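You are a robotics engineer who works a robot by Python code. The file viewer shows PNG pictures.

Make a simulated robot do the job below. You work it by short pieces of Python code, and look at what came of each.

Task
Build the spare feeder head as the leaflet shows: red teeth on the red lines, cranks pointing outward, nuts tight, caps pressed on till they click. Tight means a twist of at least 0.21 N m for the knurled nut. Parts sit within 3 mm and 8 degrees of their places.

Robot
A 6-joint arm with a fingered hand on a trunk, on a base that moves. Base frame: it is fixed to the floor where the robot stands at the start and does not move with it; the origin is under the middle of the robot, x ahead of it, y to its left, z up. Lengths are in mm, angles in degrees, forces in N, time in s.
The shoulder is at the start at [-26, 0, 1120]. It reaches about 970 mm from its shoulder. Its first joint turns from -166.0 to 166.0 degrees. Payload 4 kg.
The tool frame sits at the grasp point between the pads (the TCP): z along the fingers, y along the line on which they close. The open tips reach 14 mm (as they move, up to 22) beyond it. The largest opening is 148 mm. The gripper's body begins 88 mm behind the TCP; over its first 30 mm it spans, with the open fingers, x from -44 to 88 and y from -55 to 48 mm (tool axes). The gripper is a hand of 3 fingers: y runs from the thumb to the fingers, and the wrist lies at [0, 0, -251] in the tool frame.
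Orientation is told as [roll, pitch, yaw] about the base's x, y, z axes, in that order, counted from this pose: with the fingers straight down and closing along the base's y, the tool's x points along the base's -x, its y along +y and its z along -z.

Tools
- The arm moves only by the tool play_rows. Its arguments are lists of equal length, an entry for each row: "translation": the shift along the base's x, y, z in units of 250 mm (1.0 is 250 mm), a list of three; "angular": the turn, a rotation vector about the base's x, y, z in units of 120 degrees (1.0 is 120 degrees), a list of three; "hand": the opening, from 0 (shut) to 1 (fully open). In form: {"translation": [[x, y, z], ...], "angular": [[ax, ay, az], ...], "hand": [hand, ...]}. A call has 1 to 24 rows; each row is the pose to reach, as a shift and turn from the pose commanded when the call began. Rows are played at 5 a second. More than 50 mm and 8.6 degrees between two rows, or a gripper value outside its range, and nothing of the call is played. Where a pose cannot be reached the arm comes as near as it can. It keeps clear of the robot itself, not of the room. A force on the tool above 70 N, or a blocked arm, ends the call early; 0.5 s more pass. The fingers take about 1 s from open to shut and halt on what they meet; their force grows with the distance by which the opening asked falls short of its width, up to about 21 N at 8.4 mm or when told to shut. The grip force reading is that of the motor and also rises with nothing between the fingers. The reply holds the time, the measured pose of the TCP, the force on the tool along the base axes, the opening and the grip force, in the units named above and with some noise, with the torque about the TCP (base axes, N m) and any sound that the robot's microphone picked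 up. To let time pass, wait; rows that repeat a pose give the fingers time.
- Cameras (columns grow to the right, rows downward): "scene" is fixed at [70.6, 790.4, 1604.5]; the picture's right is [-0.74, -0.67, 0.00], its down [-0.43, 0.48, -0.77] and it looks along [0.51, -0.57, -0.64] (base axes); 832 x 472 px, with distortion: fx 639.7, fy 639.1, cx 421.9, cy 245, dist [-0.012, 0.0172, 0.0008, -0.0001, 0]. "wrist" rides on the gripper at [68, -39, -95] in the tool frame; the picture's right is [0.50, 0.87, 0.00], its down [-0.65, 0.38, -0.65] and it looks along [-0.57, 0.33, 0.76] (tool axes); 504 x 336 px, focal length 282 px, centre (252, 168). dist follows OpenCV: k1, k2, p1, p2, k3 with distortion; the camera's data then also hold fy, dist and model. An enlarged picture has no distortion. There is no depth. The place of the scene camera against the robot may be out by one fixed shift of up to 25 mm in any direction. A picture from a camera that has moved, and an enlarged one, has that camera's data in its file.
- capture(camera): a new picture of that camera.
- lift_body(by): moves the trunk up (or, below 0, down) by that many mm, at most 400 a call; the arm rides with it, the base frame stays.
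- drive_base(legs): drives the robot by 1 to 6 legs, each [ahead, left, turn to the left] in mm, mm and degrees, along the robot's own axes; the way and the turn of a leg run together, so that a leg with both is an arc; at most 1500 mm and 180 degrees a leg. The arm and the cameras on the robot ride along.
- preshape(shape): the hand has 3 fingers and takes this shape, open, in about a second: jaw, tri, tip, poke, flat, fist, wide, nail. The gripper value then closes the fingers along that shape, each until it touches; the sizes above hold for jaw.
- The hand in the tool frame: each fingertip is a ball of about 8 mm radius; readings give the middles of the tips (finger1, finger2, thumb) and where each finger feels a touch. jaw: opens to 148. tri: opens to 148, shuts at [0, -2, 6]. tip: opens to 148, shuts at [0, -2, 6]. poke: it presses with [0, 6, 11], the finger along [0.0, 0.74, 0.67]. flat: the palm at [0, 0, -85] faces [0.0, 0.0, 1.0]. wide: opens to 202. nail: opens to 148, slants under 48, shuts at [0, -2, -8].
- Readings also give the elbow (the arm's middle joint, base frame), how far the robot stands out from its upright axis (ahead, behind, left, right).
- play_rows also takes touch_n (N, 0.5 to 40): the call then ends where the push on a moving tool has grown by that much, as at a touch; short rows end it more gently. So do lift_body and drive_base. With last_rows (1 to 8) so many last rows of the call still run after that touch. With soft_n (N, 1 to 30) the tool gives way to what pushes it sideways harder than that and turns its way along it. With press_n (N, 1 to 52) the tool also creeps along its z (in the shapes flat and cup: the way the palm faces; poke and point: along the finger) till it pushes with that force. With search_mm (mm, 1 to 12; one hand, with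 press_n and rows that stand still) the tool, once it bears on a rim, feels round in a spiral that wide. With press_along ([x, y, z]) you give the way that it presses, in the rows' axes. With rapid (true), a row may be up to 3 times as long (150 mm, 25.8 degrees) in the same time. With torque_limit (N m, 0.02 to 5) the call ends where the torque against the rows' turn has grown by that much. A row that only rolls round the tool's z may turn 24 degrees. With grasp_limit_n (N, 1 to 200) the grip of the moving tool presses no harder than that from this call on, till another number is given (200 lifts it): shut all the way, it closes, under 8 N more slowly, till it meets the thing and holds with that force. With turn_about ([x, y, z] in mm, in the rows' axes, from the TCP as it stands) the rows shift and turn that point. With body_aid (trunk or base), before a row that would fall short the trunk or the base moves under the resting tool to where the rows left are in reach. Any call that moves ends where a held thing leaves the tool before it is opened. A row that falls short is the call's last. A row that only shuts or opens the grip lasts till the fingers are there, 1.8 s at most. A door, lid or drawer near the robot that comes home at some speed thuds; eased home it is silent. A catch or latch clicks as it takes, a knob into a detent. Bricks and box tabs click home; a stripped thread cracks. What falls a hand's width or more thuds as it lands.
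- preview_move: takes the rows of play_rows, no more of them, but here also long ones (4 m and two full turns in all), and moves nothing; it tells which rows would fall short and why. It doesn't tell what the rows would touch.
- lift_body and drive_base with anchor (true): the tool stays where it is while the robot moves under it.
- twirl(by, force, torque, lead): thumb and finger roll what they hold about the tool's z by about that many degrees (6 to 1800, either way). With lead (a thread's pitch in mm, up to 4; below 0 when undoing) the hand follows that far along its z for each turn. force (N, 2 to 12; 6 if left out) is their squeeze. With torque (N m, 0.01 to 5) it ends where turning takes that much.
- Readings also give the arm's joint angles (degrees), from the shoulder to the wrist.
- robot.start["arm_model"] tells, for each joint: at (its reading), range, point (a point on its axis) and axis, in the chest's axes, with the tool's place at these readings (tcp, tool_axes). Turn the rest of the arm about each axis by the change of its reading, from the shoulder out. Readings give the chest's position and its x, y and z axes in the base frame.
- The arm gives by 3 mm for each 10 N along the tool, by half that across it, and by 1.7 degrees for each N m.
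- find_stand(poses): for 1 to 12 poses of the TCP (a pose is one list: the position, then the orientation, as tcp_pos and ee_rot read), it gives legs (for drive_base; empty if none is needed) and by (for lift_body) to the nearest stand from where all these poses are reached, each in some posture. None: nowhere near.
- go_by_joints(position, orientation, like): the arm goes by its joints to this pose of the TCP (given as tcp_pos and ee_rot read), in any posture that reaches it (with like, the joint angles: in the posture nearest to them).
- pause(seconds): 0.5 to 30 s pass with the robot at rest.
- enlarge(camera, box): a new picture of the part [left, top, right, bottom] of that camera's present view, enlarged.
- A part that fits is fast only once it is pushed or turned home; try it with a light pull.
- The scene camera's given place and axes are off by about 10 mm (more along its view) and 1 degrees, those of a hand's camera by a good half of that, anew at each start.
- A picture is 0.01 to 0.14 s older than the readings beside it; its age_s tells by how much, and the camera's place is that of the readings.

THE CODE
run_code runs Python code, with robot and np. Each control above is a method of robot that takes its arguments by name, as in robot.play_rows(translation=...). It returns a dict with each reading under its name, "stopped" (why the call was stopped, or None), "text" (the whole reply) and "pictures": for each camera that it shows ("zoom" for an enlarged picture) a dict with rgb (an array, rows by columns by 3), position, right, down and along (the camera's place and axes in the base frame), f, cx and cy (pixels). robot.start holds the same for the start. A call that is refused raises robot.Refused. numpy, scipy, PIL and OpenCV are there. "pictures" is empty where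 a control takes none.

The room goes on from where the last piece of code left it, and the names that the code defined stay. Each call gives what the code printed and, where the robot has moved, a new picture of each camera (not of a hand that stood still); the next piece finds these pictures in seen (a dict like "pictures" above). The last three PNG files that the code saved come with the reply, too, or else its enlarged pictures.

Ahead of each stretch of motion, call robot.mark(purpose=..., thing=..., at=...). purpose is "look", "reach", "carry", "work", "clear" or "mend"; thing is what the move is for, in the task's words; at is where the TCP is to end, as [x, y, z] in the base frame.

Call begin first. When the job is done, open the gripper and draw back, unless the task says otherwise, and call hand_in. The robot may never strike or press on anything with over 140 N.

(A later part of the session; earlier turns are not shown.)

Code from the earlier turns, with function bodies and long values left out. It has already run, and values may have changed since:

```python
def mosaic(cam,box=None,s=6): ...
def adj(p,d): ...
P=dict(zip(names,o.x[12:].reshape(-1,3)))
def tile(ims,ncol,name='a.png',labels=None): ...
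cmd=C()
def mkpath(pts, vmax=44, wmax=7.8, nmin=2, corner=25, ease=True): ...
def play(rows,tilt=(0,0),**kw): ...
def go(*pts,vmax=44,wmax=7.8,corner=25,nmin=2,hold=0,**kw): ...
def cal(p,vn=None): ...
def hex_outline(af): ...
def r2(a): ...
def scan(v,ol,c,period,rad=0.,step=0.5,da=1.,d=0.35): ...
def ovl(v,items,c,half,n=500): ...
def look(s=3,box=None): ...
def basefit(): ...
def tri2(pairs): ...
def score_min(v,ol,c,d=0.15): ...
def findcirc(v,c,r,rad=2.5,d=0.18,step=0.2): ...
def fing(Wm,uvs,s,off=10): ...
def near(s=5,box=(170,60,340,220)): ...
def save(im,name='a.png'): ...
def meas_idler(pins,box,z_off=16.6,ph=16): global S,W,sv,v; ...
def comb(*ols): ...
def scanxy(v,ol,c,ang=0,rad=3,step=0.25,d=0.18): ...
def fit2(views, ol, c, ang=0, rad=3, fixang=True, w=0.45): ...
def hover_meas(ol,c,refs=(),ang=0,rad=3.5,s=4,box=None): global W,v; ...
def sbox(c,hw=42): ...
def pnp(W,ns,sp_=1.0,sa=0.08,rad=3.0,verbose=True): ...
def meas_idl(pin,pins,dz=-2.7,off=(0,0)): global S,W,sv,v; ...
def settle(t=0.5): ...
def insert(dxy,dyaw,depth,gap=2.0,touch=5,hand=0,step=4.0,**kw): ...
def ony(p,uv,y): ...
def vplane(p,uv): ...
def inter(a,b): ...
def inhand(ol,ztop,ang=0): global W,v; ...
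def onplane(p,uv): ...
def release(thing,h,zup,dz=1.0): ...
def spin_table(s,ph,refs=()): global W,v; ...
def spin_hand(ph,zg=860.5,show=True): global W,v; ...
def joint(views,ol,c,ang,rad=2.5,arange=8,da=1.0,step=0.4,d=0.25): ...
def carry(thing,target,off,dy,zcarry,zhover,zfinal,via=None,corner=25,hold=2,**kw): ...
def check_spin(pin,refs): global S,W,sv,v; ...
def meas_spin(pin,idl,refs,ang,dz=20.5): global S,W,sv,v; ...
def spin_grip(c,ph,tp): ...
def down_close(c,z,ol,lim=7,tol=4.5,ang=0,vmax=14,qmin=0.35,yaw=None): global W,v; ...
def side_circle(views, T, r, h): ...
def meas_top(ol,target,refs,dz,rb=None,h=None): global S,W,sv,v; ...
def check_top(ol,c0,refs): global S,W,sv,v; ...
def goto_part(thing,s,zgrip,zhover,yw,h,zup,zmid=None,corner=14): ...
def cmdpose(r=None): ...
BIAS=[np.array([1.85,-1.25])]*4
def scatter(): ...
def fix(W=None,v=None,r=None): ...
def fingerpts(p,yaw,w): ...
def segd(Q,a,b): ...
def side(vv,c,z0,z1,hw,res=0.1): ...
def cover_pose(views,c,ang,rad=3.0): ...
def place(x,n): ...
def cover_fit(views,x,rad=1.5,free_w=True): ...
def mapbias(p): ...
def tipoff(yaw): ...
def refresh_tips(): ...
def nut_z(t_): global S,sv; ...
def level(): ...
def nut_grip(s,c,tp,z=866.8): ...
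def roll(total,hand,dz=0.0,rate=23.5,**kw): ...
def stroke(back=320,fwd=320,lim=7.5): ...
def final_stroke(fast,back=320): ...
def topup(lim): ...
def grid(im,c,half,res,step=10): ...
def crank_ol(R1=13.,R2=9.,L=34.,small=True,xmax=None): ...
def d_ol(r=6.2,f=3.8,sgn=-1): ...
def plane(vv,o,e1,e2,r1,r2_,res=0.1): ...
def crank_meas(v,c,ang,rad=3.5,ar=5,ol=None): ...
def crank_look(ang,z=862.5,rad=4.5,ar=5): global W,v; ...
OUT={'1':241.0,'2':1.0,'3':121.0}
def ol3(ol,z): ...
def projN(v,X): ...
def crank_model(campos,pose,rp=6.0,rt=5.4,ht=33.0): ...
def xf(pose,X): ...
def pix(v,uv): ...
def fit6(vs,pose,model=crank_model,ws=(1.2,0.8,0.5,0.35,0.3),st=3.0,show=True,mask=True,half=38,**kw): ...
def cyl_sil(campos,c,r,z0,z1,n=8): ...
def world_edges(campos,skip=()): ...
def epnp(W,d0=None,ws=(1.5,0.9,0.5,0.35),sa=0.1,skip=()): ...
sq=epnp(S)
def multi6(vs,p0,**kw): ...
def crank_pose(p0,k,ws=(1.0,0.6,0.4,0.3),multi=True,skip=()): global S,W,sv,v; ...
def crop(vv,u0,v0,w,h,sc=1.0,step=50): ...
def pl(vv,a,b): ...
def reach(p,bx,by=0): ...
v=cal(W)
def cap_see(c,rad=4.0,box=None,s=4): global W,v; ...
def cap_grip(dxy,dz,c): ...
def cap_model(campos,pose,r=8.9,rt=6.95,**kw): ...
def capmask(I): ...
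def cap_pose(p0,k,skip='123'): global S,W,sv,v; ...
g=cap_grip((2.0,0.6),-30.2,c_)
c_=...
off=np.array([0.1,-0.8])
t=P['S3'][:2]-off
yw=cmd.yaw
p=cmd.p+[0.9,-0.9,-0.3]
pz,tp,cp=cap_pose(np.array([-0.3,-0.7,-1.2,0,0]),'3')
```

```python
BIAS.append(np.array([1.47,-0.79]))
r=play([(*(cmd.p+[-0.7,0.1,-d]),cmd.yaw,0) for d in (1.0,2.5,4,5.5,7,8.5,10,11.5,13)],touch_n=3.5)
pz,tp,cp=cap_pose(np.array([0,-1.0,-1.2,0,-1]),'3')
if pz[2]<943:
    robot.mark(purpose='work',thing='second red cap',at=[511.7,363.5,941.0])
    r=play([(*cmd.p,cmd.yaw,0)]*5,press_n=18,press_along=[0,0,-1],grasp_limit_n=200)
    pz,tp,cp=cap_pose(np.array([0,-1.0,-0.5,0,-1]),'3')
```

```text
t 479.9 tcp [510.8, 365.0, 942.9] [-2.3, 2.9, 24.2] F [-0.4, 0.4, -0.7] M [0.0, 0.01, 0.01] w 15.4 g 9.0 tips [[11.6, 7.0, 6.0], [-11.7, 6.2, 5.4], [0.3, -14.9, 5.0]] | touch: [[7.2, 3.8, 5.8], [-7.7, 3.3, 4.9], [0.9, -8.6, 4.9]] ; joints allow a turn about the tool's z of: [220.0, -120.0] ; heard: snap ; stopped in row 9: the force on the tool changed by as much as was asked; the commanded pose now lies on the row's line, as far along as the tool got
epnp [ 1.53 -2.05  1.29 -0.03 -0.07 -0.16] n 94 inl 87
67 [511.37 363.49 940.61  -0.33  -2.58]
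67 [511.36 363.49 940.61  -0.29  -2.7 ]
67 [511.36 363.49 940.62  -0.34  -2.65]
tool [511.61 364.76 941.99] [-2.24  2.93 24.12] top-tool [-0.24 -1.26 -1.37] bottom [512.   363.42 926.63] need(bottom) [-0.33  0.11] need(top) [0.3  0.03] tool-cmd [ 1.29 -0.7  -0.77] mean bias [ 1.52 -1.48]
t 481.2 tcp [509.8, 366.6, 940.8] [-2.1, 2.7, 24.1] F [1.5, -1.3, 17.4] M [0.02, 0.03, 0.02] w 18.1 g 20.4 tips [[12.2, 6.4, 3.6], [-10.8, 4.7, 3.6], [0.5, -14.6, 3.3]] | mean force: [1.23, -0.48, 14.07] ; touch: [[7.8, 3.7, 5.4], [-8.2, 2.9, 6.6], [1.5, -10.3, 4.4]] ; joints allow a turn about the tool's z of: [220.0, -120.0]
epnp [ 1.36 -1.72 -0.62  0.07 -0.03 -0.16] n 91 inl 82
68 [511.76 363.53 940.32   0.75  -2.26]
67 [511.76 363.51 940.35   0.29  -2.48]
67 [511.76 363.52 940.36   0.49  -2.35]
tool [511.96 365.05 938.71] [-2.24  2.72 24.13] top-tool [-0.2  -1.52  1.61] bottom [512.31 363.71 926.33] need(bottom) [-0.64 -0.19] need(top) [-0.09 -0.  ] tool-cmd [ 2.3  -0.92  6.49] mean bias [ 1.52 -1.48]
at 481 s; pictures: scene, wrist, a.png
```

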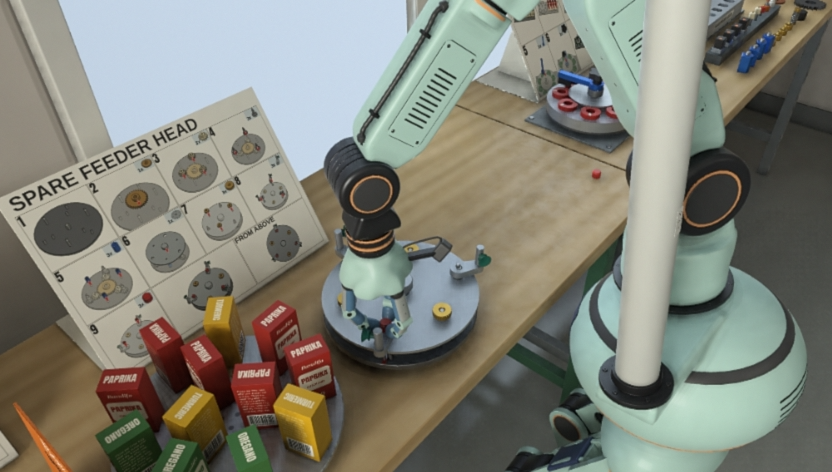

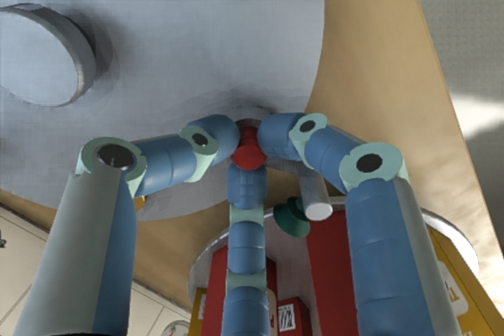

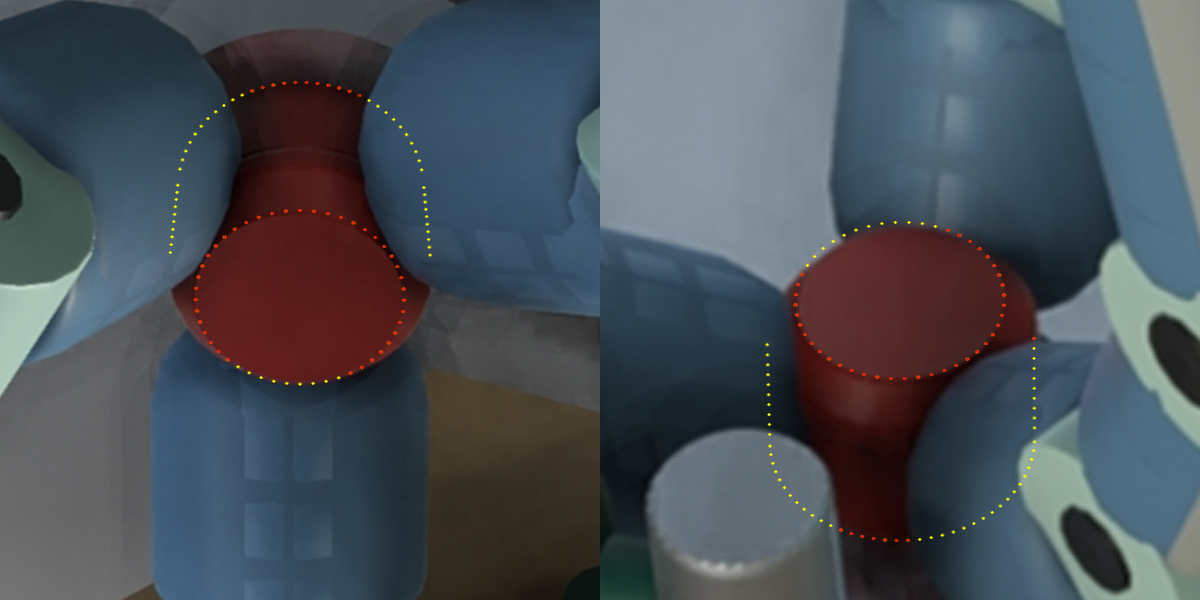

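```python
def crank_z(k,z0):
    import io,contextlib
    S=mosaic('scene',sbox([*P['S'+k][:2],930],55)); sv=adj(cal(S),sq['d']); res=[]
    for z in np.arange(z0-2,z0+7,1.0):
        buf=io.StringIO()
        with contextlib.redirect_stdout(buf): pq,im=fit6([sv],[*P['S'+k][:2],z,*(2.3*np.array([-np.sin(np.radians(OUT[k])),np.cos(np.radians(OUT[k]))])),OUT[k]],rt=5.7,show=False,st=1.0)
        res.append((int(buf.getvalue().split()[-1]),pq,im))
    res.sort(key=lambda x:-x[0]); pq=res[0][1]; d=pq[:3]-sv['position']; t=-np.dot(pq[:2]-P['S'+k][:2],d[:2])/np.dot(d[:2],d[:2]); c=pq[:3]+t*d
    print('crank',k,'top',np.round(c,2),'tilt',np.round(pq[3:5],1),'dir',round(pq[5],1),'inl',res[0][0]); return c,res[0][2][0]
c0,i0=crank_z('3',925.8)
r=play([(*cmd.p,cmd.yaw,0)]*5,press_n=3,press_along=[0,0,1])
pz,tp,cp=cap_pose(np.array([-0.2,-1.3,0.5,0,-1]),'3')
c1,i1=crank_z('3',925.8); tile([i0,i1],2)
```

```text
crank 3 top [511.88 363.74 925.23] tilt [-0.9  1.2] dir 119.9 inl 130
t 482.6 tcp [508.9, 365.3, 945.0] [-2.4, 2.9, 24.1] F [0.0, 0.3, -0.6] M [0.04, -0.02, 0.0] w 17.4 g 21.1 tips [[11.3, 6.8, 5.1], [-10.8, 4.7, 3.6], [-0.1, -15.6, 5.4]] | mean force: [-0.22, 0.28, 0.68] ; touch: [[8.5, 4.4, 5.0], [-6.8, 2.7, 5.0], [1.2, -10.4, 3.7]] ; joints allow a turn about the tool's z of: [220.0, -120.0]
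epnp [ 0.59 -1.34 -0.16  0.02  0.06 -0.2 ] n 97 inl 87
58 [510.79 363.04 944.81   0.63  -2.19]
57 [510.71 363.06 944.8    0.43  -2.77]
57 [510.78 363.05 944.81   0.54  -2.36]
tool [511.18 364.61 945.15] [-2.33  2.87 24.15] top-tool [-0.39 -1.57 -0.34] bottom [511.32 363.19 930.82] need(bottom) [0.35 0.33] need(top) [0.88 0.48] tool-cmd [ 1.94 -1.77 -0.67] mean bias [ 1.52 -1.48]
crank 3 top [511.2  363.01 929.59] tilt [-0.7 -1.5] dir 119.8 inl 124
at 483 s; pictures: scene, wrist, a.png
```

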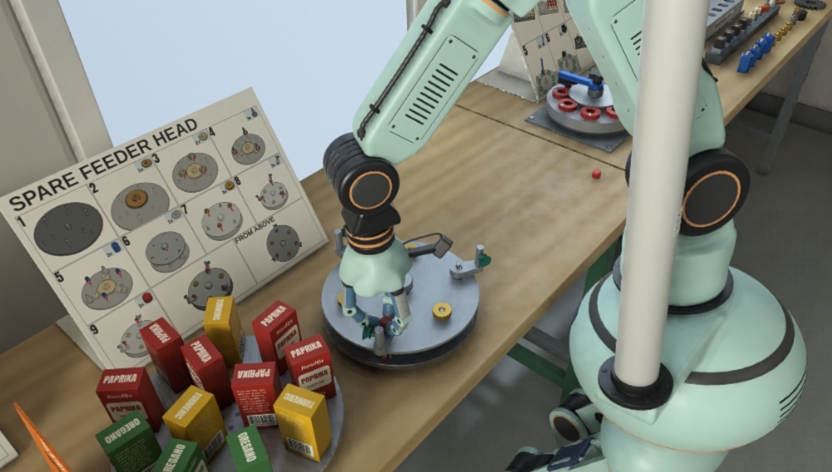

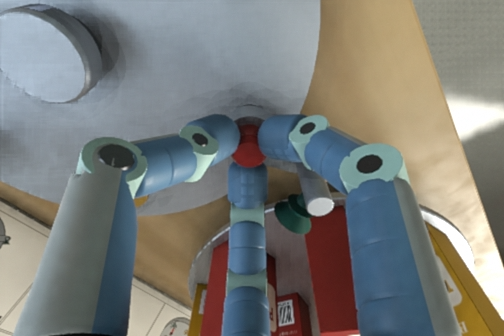

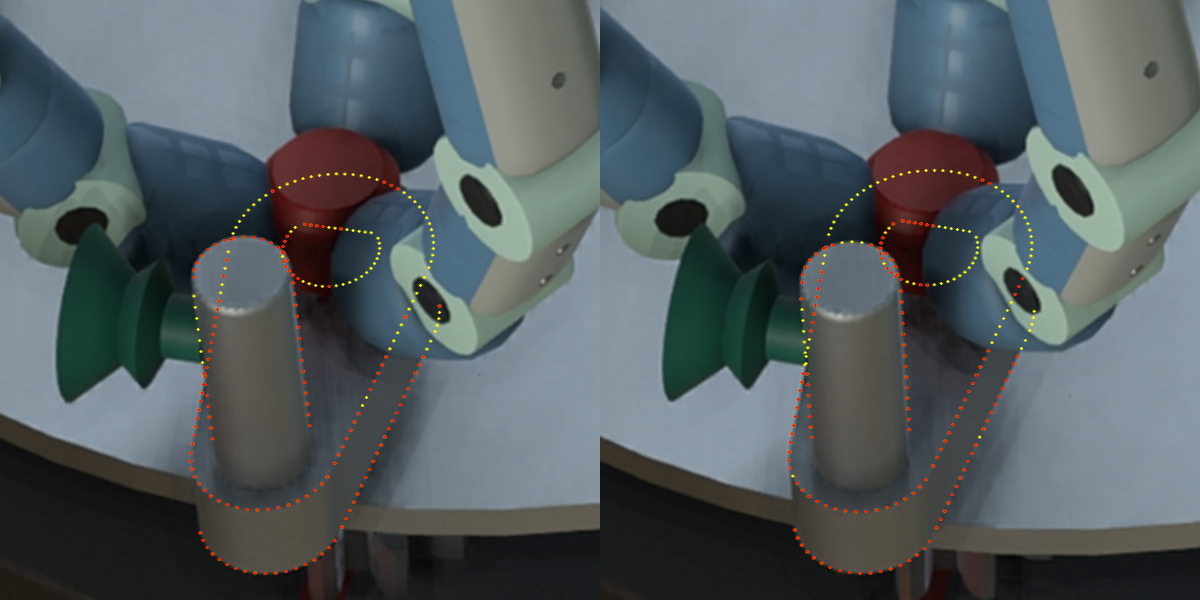

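```python
r=play([(*(cmd.p+[0,0,-d]),cmd.yaw,0) for d in (2.5,4.5,6.5,8.5,10)],touch_n=5)
c1,i1=crank_z('3',925.8)
if c1[2]<926.6:
    lv=np.array(level())
    release('second red cap',0.22,985); print(cmd.p,cmd.yaw)
    s=P['capA']; p=cmd.p.copy(); yw=10.0
    pts=((p[0],p[1],987,cmd.yaw,0.22),(565,90,980,18,0.22),(s[0],s[1],925,yw,0.22),(s[0],s[1],895,yw,0.22))
    rows=mkpath(pts,44,7.8,2,14); 
    tx=robot.preview_move(translation=((rows[:,:3]-cmd.p)/250).tolist(),angular=[[0,0,(q[3]-cmd.yaw)/120] for q in rows],hand=[0.22]*len(rows))['text']; print(len(rows),tx[:200])
    if tx.startswith('every row'):
        robot.mark(purpose='reach',thing='third red cap',at=[float(s[0]),float(s[1]),865.6])
        r=go(*pts,corner=14,hold=1,tilt=tuple(r2(yw-cmd.yaw)@lv))
        c_,pp,tp=cap_see(s,7); print(cmdpose(),cmd.p)
```

```text
t 484.1 tcp [509.2, 365.8, 940.4] [-2.4, 2.9, 24.1] F [0.5, 0.4, -0.3] M [0.0, 0.02, 0.05] w 17.3 g 20.9 tips [[12.5, 5.4, 4.1], [-11.9, 4.7, 4.3], [-0.1, -15.6, 5.4]] | touch: [[8.3, 2.7, 5.0], [-8.2, 2.5, 3.9], [1.2, -10.3, 3.5]] ; joints allow a turn about the tool's z of: [220.0, -120.0] ; stopped in row 5: the force on the tool changed by as much as was asked; the commanded pose now lies on the row's line, as far along as the tool got
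crank 3 top [511.35 363.18 925.86] tilt [-1.1 -1.2] dir 119.4 inl 131
t 485.4 tcp [508.8, 365.5, 940.2] [-2.4, 2.9, 24.1] F [-0.2, -0.1, 0.3] M [0.0, -0.01, 0.01] w 32.6 g 0.0 tips [[20.5, 11.4, 5.3], [-21.8, 11.3, 5.3], [-0.3, -24.4, 5.9]] | mean force: [0.41, 0.06, 0.56] ; joints allow a turn about the tool's z of: [220.0, -120.0]
[510.77 364.51 939.82] 24.121226331298942
18 every row is in reach
fingertips at the last pose, as now bent (base frame): [[503.0, -263.0, 891.0], [543.0, -255.0, 889.0], [528.0, -294.0, 891.0]]
t 489.3 tcp [525.0, -273.2, 897.8] [0.2, 0.4, 10.3] F [0.0, -0.5, -1.1] M [0.0, 0.01, 0.01] w 32.3 g 0.2 tips [[21.1, 11.4, 5.9], [-20.6, 12.1, 6.5], [-0.3, -24.4, 5.9]] | joints allow a turn about the tool's z of: [330.0, -10.0]
pose [ 526.12 -272.99  862.5     0.06   -0.04   -0.01] sd [ 0.1   0.08  0.22  0.16  0.17 20.  ] n 100 inl 75
cap [ 525.15 -273.78  864.5 ] q 0.88 off -0.14 tool [ 525.43 -272.02  895.61] [ 0.15  0.33 10.2 ] cap-tool [ -0.28  -1.76 -31.11] fit6-tool [  0.69  -0.97 -33.12]
[ 524.52 -270.24  896.23] [ 526.  -271.8  895. ]
at 489 s; pictures: scene, wrist, a.png
```

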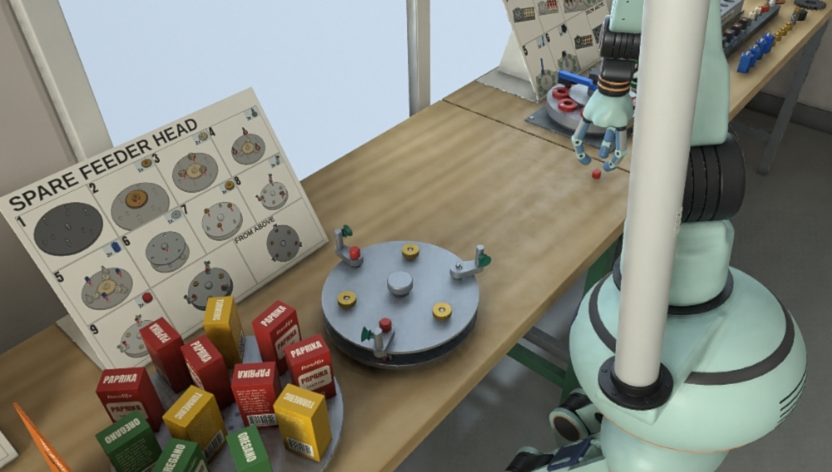

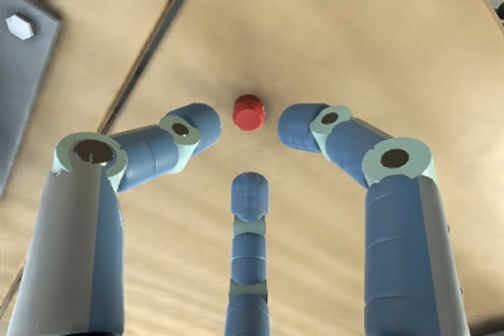

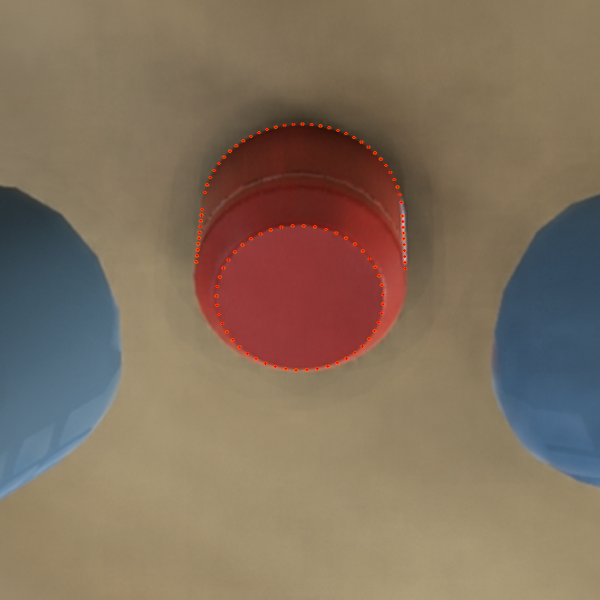

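```python
g=cap_grip((0.7,-2.2),-30.5,c_)
if g:
    c_,pp,tp=g; pq,im=fit6c([v],pp,model=cap_model,show=True,st=5,half=16,ws=(0.6,0.4,0.3),mask=False); print(pq[:3]-tp)
```

```text
t 490.6 tcp [524.2, -272.6, 865.5] [0.2, 0.4, 10.3] F [0.3, 0.6, 0.2] M [-0.07, -0.02, 0.0] w 32.3 g 0.0 tips [[21.1, 11.4, 5.9], [-20.6, 12.1, 6.5], [-0.3, -24.4, 5.9]] | joints allow a turn about the tool's z of: [330.0, -10.0]
pose [ 526.48 -272.24  863.8     0.29   -0.39   -0.04] sd [ 0.1   0.08  0.17  0.16  0.19 19.99] n 100 inl 75
cap [ 526.02 -272.62  864.5 ] q 0.92 off -0.08 tool [ 525.81 -272.26  864.7 ] [ 0.11  0.23 10.21] cap-tool [ 0.2  -0.35 -0.2 ] fit6-tool [ 0.67  0.02 -0.91]
t 491.9 tcp [524.2, -272.5, 865.6] [0.2, 0.4, 10.3] F [-0.2, -0.2, 0.4] M [0.0, 0.01, 0.01] w 14.7 g 7.0 tips [[13.2, 6.7, 4.7], [-13.8, 7.9, 6.0], [-0.7, -13.9, 6.3]] | mean force: [-0.02, 0.03, 0.24] ; touch: [[6.8, 5.1, 5.1], [-9.7, 5.4, 6.7], [-1.3, -8.2, 5.2]] ; joints allow a turn about the tool's z of: [330.0, -10.0]
pose [ 526.59 -270.92  863.73    0.16    0.15    0.15] sd [ 0.09  0.08  0.15  0.18  0.22 19.96] n 94 inl 63
cap [ 526.09 -271.33  864.5 ] q 0.92 off -0.08 tool [ 525.76 -272.22  864.7 ] [ 0.08  0.21 10.19] cap-tool [ 0.33  0.89 -0.2 ] fit6-tool [ 0.83  1.3  -0.97]
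pose [ 526.23 -271.23  864.39    0.28   -0.2     0.5 ] sd [ 0.16  0.13  0.28  0.31  0.32 20.  ] n 54 inl 43
[ 0.47  0.99 -0.31]
at 492 s; pictures: scene, wrist, a.png
```

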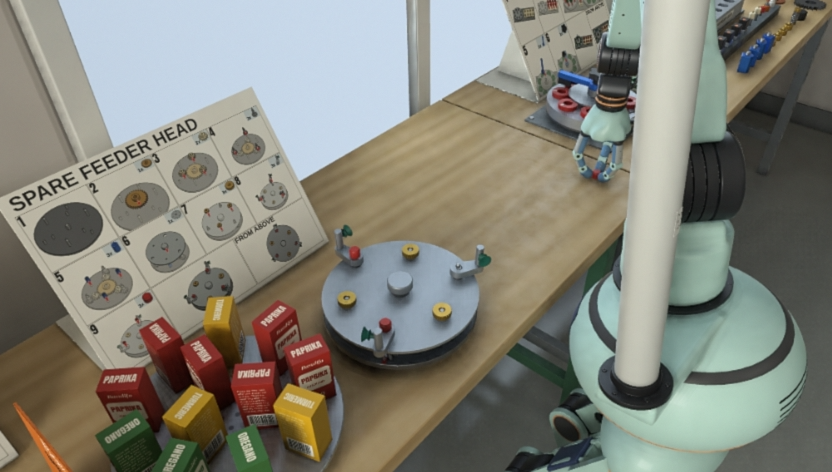

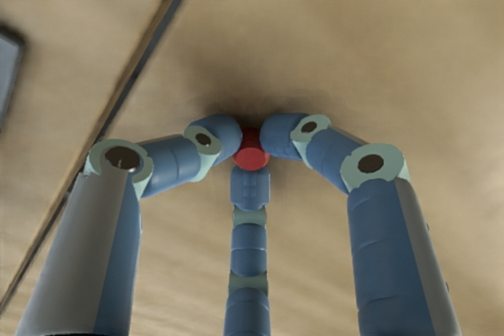

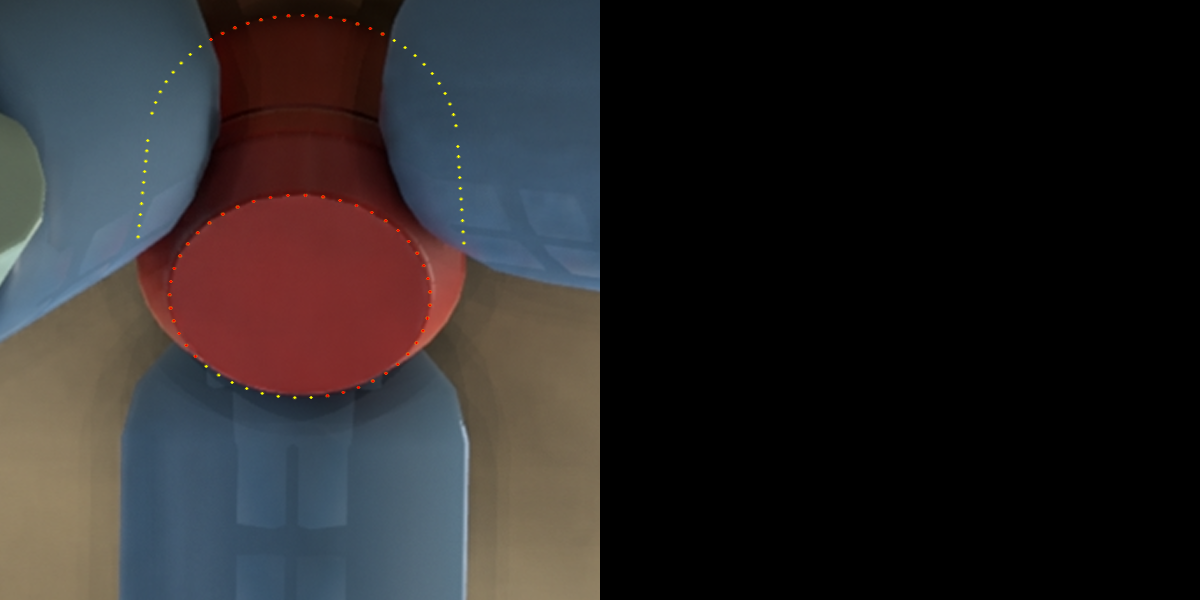

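```python
cp=cmdpose(); cmd.p=cp+[1.7,-1.2,0]; print(cmd.p,cmd.yaw)
dy=24-cmd.yaw; off=r2(dy)@np.array([0.5,1.0]); t=P['S1'][:2]-off; p=cmd.p.copy(); yw=24.0
robot.mark(purpose='carry',thing='third red cap',at=[float(t[0]),float(t[1]),941.0])
r=go((p[0],p[1],890,cmd.yaw,0),(545,60,981,20,0),(t[0],t[1],981,yw,0),(t[0],t[1],952.0,yw,0),corner=14,hold=2,grasp_limit_n=7.5)
pz,tp,cp=cap_pose(np.array([off[0],off[1],-0.5,0,0]),'1')
```

```text
[ 526.82 -273.59  865.6 ] 10.0
t 495.3 tcp [512.3, 199.5, 951.4] [0.1, 0.2, 23.9] F [0.4, -0.3, 0.6] M [0.04, 0.03, 0.01] w 14.2 g 7.7 tips [[11.2, 7.3, 5.3], [-13.0, 8.3, 5.5], [0.8, -12.9, 5.3]] | mean force: [-0.11, -0.12, -0.46] ; touch: [[6.8, 4.2, 4.9], [-8.9, 5.7, 5.2], [-1.4, -8.1, 4.7]] ; joints allow a turn about the tool's z of: [240.0, -100.0]
epnp [-0.87 -1.27 -0.38 -0.07 -0.08 -0.14] n 195 inl 157
97 [514.89 199.42 950.86   0.55   0.04]
95 [514.9  199.41 950.85   0.46  -0.05]
95 [514.91 199.42 950.86   0.54  -0.  ]
tool [514.07 198.7  950.63] [ 0.15  0.17 23.96] top-tool [0.82 0.71 0.24] bottom [514.88 199.55 936.86] need(bottom) [-0.18 -2.72] need(top) [-0.19 -2.59] tool-cmd [ 1.19  2.06 -1.41] mean bias [ 1.52 -1.48]
at 495 s; pictures: scene, wrist, a.png
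```

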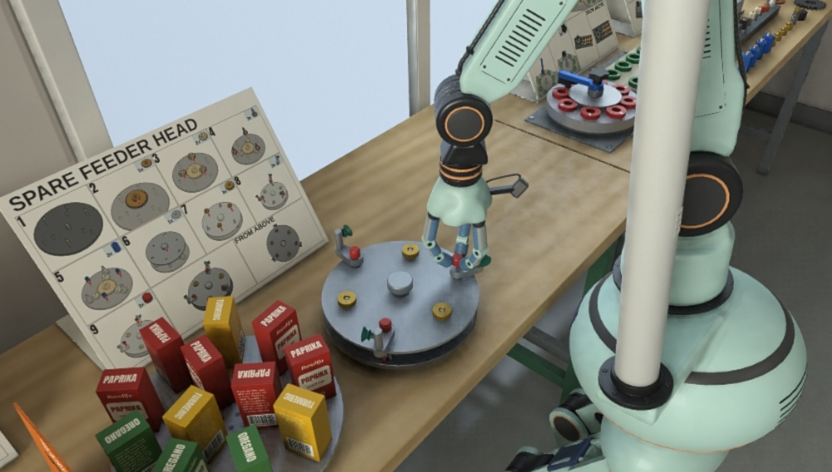

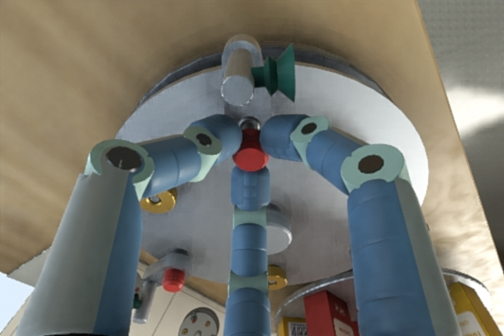

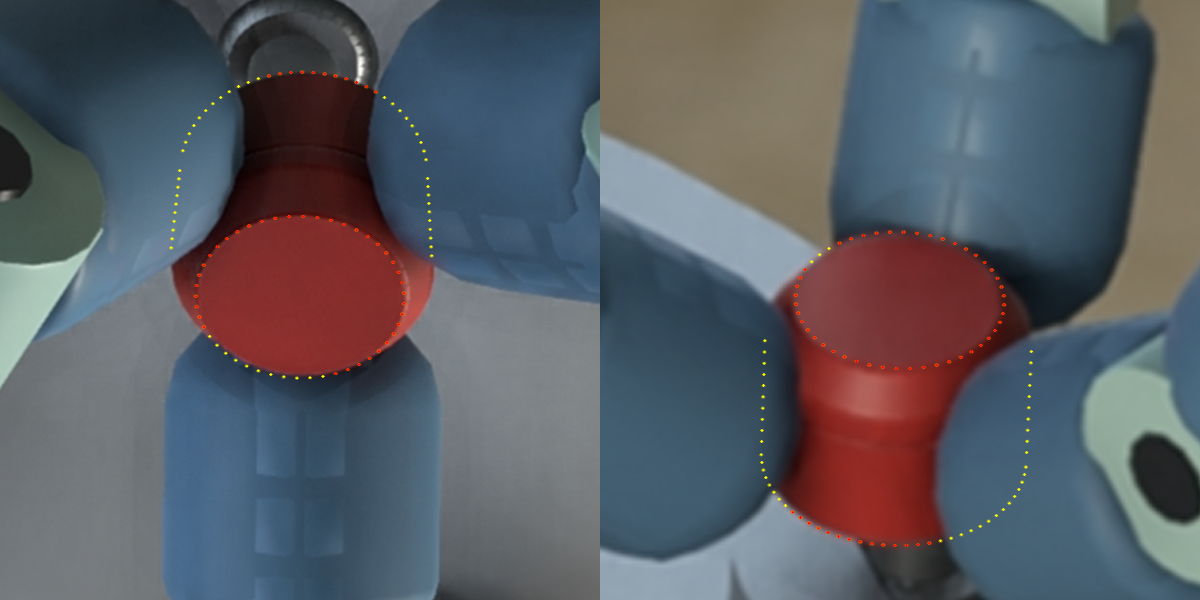

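```python
p=cmd.p+[-0.2,-1.6,-1.3]
r=play([(*p,cmd.yaw,0),(*p,cmd.yaw,0)])
pz,tp,cp=cap_pose(np.array([0.8,0.7,0.2,0.5,0]),'1')
```

```text
t 495.9 tcp [512.9, 196.8, 951.5] [0.1, 0.2, 23.9] F [-0.3, -0.1, -0.5] M [0.05, -0.02, 0.0] w 14.2 g 7.3 tips [[11.2, 7.3, 5.3], [-13.0, 8.3, 5.5], [0.8, -12.9, 5.3]] | touch: [[7.4, 4.8, 4.3], [-8.7, 5.0, 4.2], [-1.1, -7.9, 4.5]] ; joints allow a turn about the tool's z of: [240.0, -100.0]
epnp [-0.36 -2.35 -0.67  0.03 -0.1  -0.13] n 200 inl 158
99 [514.72 197.79 949.47   0.55   0.03]
98 [514.73 197.79 949.44   0.43   0.1 ]
96 [514.74 197.79 949.45   0.36  -0.01]
tool [513.81 196.79 949.28] [ 0.13  0.2  23.99] top-tool [0.91 1.   0.19] bottom [514.71 197.92 935.47] need(bottom) [-0.   -1.09] need(top) [-0.01 -0.95] tool-cmd [ 1.13  1.75 -1.48] mean bias [ 1.52 -1.48]
at 496 s; pictures: scene, wrist, a.png
```

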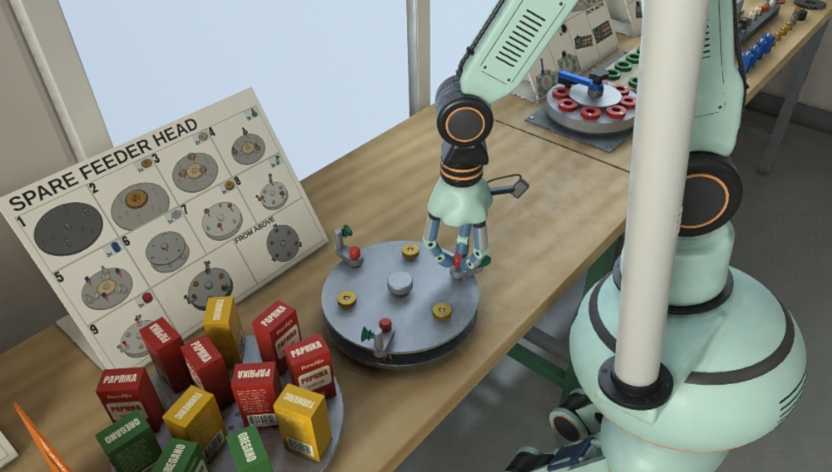

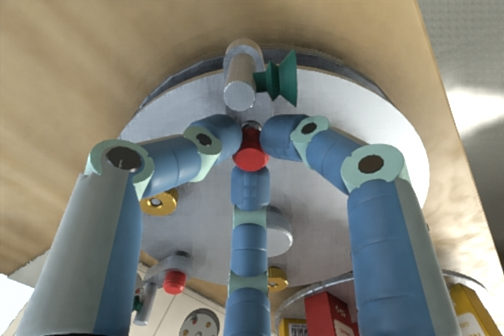

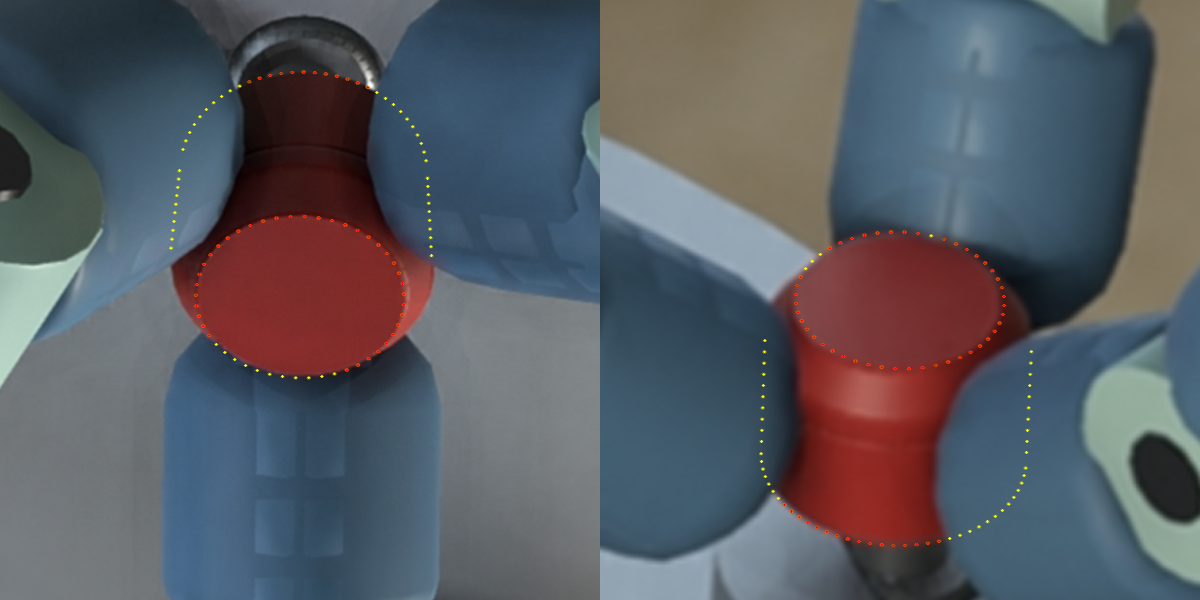

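```python
r=play([(*(cmd.p+[0,-0.85,-d]),cmd.yaw,0) for d in (0.4,1.6,3,4.5,6,7.5,9,10.5,12)],touch_n=4)
pz,tp,cp=cap_pose(np.array([0.8,0.8,0.2,0.5,0]),'1')
```

```text
t 498.4 tcp [512.9, 194.7, 941.6] [0.1, 0.1, 23.9] F [0.2, 0.3, 0.2] M [0.0, -0.04, 0.01] w 14.2 g 7.7 tips [[11.2, 7.3, 5.3], [-14.4, 8.2, 5.4], [0.8, -12.9, 5.3]] | touch: [[7.6, 5.3, 5.2], [-9.8, 5.5, 6.6], [-1.7, -8.5, 4.3]] ; joints allow a turn about the tool's z of: [240.0, -100.0] ; heard: snap ; stopped in row 9: the force on the tool changed by as much as was asked; the commanded pose now lies on the row's line, as far along as the tool got
epnp [ 0.55 -0.78  0.18  0.07 -0.07 -0.14] n 199 inl 160
88 [514.28 195.86 940.74   0.71  -1.11]
87 [514.32 195.91 940.65   1.04  -1.02]
86 [514.34 195.92 940.64   1.16  -1.03]
tool [513.52 194.78 940.22] [ 0.09  0.19 23.96] top-tool [0.77 1.09 0.52] bottom [514.55 196.04 926.75] need(bottom) [0.15 0.79] need(top) [0.43 0.97] tool-cmd [ 0.95  0.56 -0.78] mean bias [ 1.52 -1.48]
at 498 s; pictures: scene, wrist, a.png
```

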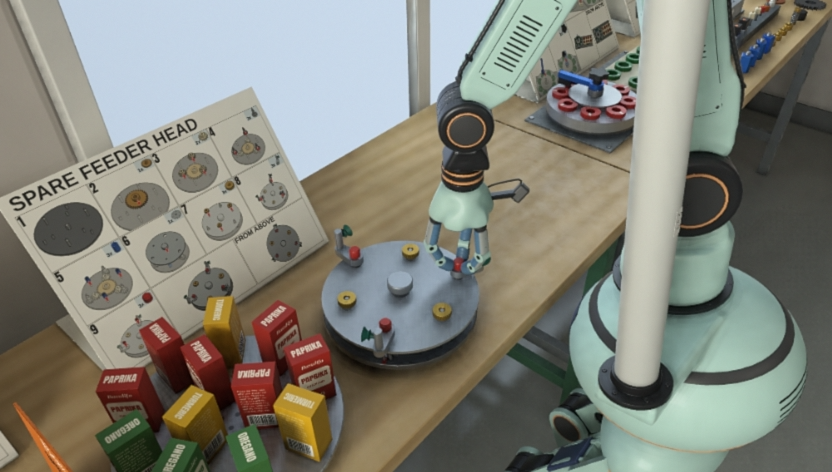

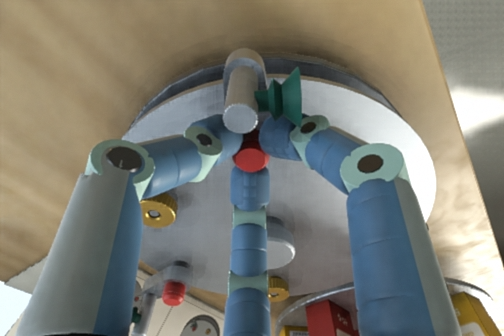

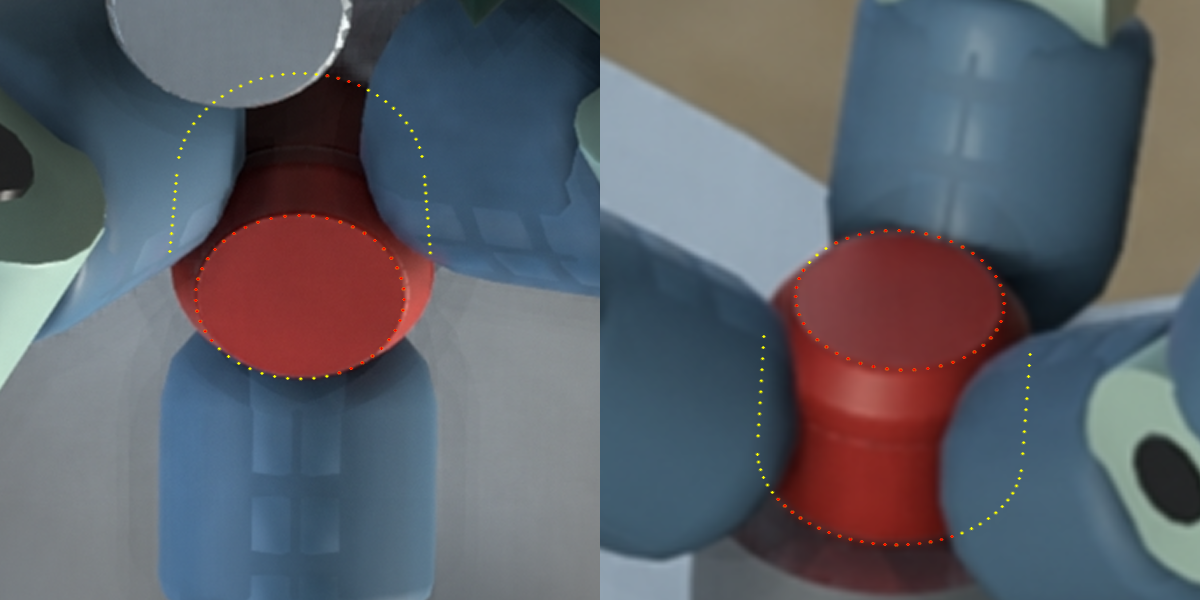

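```python
robot.mark(purpose='work',thing='third red cap',at=[514.7,196.8,940.0])
r=play([(*cmd.p,cmd.yaw,0)]*4,press_n=14,press_along=[0,0,-1],grasp_limit_n=200)
pz,tp,cp=cap_pose(np.array([0.8,0.9,1.2,0.5,0]),'1'); c0,i0=crank_z('1',925.8)
r=play([(*cmd.p,cmd.yaw,0)]*4,press_n=3,press_along=[0,0,1])
pz,tp,cp=cap_pose(np.array([0.8,0.9,0.8,0.5,0]),'1'); c1,i1=crank_z('1',925.8); tile([i0,i1],2)
```

```text
t 499.3 tcp [513.4, 195.5, 939.5] [0.2, -0.1, 24.1] F [0.8, 3.4, 13.3] M [-0.03, -0.06, 0.0] w 15.2 g 21.6 tips [[11.6, 7.4, 5.3], [-13.3, 8.0, 5.3], [-0.4, -11.3, 3.6]] | mean force: [0.6, 1.91, 10.99] ; touch: [[8.1, 4.7, 6.9], [-10.8, 5.7, 5.6], [0.5, -8.4, 6.9]] ; joints allow a turn about the tool's z of: [240.0, -100.0]
epnp [ 0.58 -1.35 -0.26 -0.08 -0.07 -0.19] n 198 inl 160
85 [514.4  196.57 940.47   0.27  -0.97]
82 [514.43 196.61 940.4    0.39  -1.62]
80 [514.44 196.63 940.39   0.56  -1.47]
tool [513.67 194.83 938.92] [ 0.2  -0.11 24.  ] top-tool [0.73 1.74 1.55] bottom [514.63 196.63 926.47] need(bottom) [0.07 0.2 ] need(top) [0.31 0.26] tool-cmd [1.02 0.31 3.85] mean bias [ 1.52 -1.48]
crank 1 top [514.39 196.59 925.68] tilt [0.7 0. ] dir 240.6 inl 106
t 501.0 tcp [513.0, 195.1, 942.7] [0.2, 0.1, 24.0] F [-0.2, 0.6, -1.0] M [-0.04, -0.01, -0.01] w 15.2 g 21.5 tips [[10.3, 5.9, 5.2], [-13.3, 8.0, 5.3], [0.3, -11.4, 4.8]] | mean force: [0.18, 0.54, 0.08] ; touch: [[7.3, 4.8, 4.4], [-8.2, 6.2, 6.1], [-1.0, -7.2, 5.2]] ; joints allow a turn about the tool's z of: [240.0, -100.0]
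epnp [-1.04 -1.72 -1.14 -0.02 -0.16 -0.  ] n 211 inl 167
81 [515.29 195.73 943.63   1.26  -0.54]
80 [515.3  195.74 943.62   1.34  -0.43]
80 [515.28 195.73 943.62   1.24  -0.38]
tool [514.25 193.78 942.48] [ 0.23  0.2  24.  ] top-tool [1.04 1.95 1.16] bottom [515.43 196.04 929.64] need(bottom) [-0.72  0.79] need(top) [-0.59  1.1 ] tool-cmd [ 1.59 -0.94 -1.56] mean bias [ 1.52 -1.48]
crank 1 top [514.51 196.68 929.89] tilt [0.7 0.7] dir 239.5 inl 108
at 503 s; pictures: scene, wrist, a.png
```

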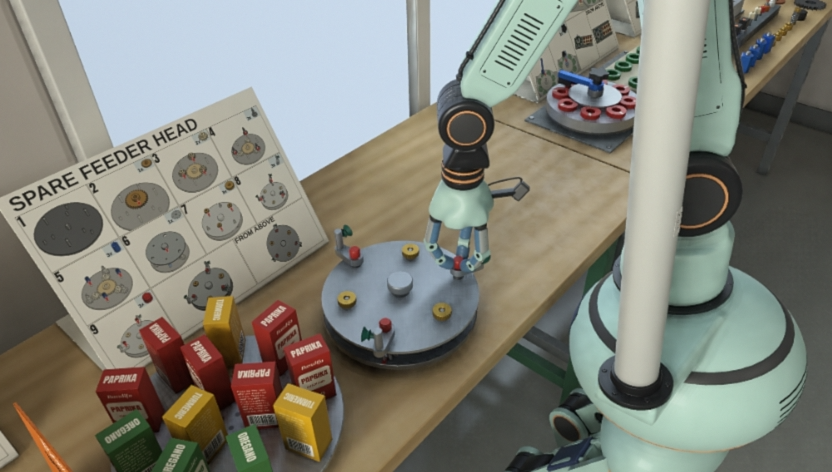

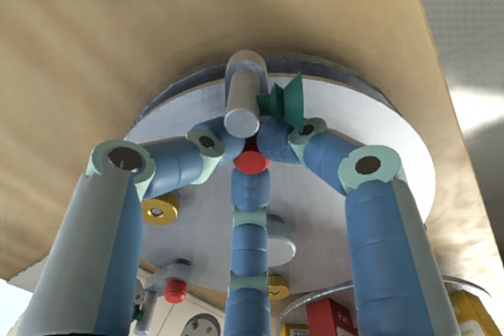

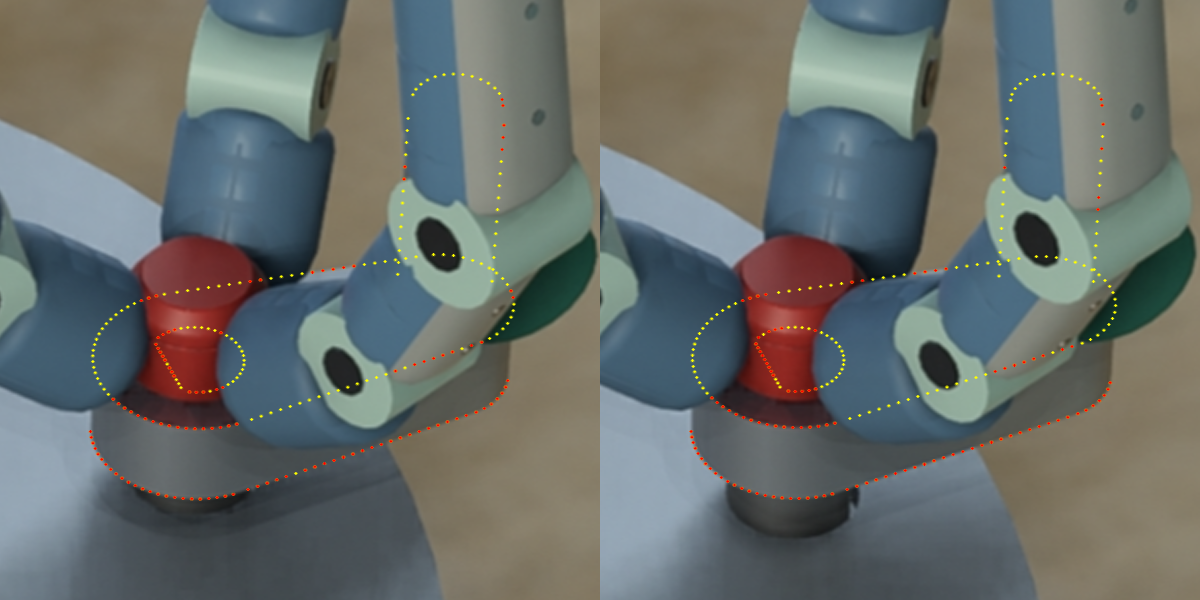

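```python
r=play([(*(cmd.p+[0,0,-d]),cmd.yaw,0) for d in (2.5,4.5,6.5,8.5,10)],touch_n=5)
c1,i1=crank_z('1',925.8)
if c1[2]<926.8:
    release('third red cap',0.24,1060); p=cmd.p.copy()
    robot.mark(purpose='clear',thing='feeder head',at=[560.0,90.0,1060.0])
    r=go((p[0],p[1],1000,cmd.yaw,0.24),(560,90,1060,cmd.yaw,0.8),corner=18)
S=mosaic('scene',[300,210,510,385],s=6); sq2=epnp(S,skip='123'); save(S['rgb'])
```

```text
t 503.9 tcp [512.0, 195.0, 939.1] [0.2, 0.1, 24.0] F [0.0, 0.4, 2.0] M [-0.02, -0.02, -0.02] w 14.5 g 21.1 tips [[9.7, 7.3, 3.1], [-13.3, 8.0, 5.3], [0.3, -11.4, 4.8]] | touch: [[6.4, 4.3, 4.2], [-10.8, 6.1, 5.4], [-0.3, -6.2, 5.1]] ; joints allow a turn about the tool's z of: [240.0, -100.0] ; stopped in row 4: the force on the tool changed by as much as was asked; the commanded pose now lies on the row's line, as far along as the tool got
crank 1 top [514.46 196.64 926.14] tilt [ 0.6 -0.1] dir 239.9 inl 100
t 505.1 tcp [511.8, 193.4, 938.6] [0.2, 0.2, 24.0] F [-0.8, 0.0, -0.2] M [0.0, -0.02, 0.02] w 37.4 g 0.0 tips [[22.5, 12.8, 5.5], [-22.5, 13.3, 5.7], [-0.8, -26.4, 4.8]] | mean force: [-0.06, 0.4, 0.62] ; joints allow a turn about the tool's z of: [240.0, -100.0]
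t 506.8 tcp [555.5, 89.7, 1059.1] [0.3, 0.1, 24.0] F [0.3, 0.1, 0.0] M [0.01, 0.01, -0.01] w 110.6 g 0.0 tips [[57.3, 33.1, 6.9], [-56.8, 32.7, 6.3], [-0.4, -66.7, 5.7]] | joints allow a turn about the tool's z of: [270.0, -70.0]
epnp [-0.12 -0.31  1.16  0.05  0.04  0.02] n 354 inl 325
at 507 s; pictures: scene, wrist, a.png
```

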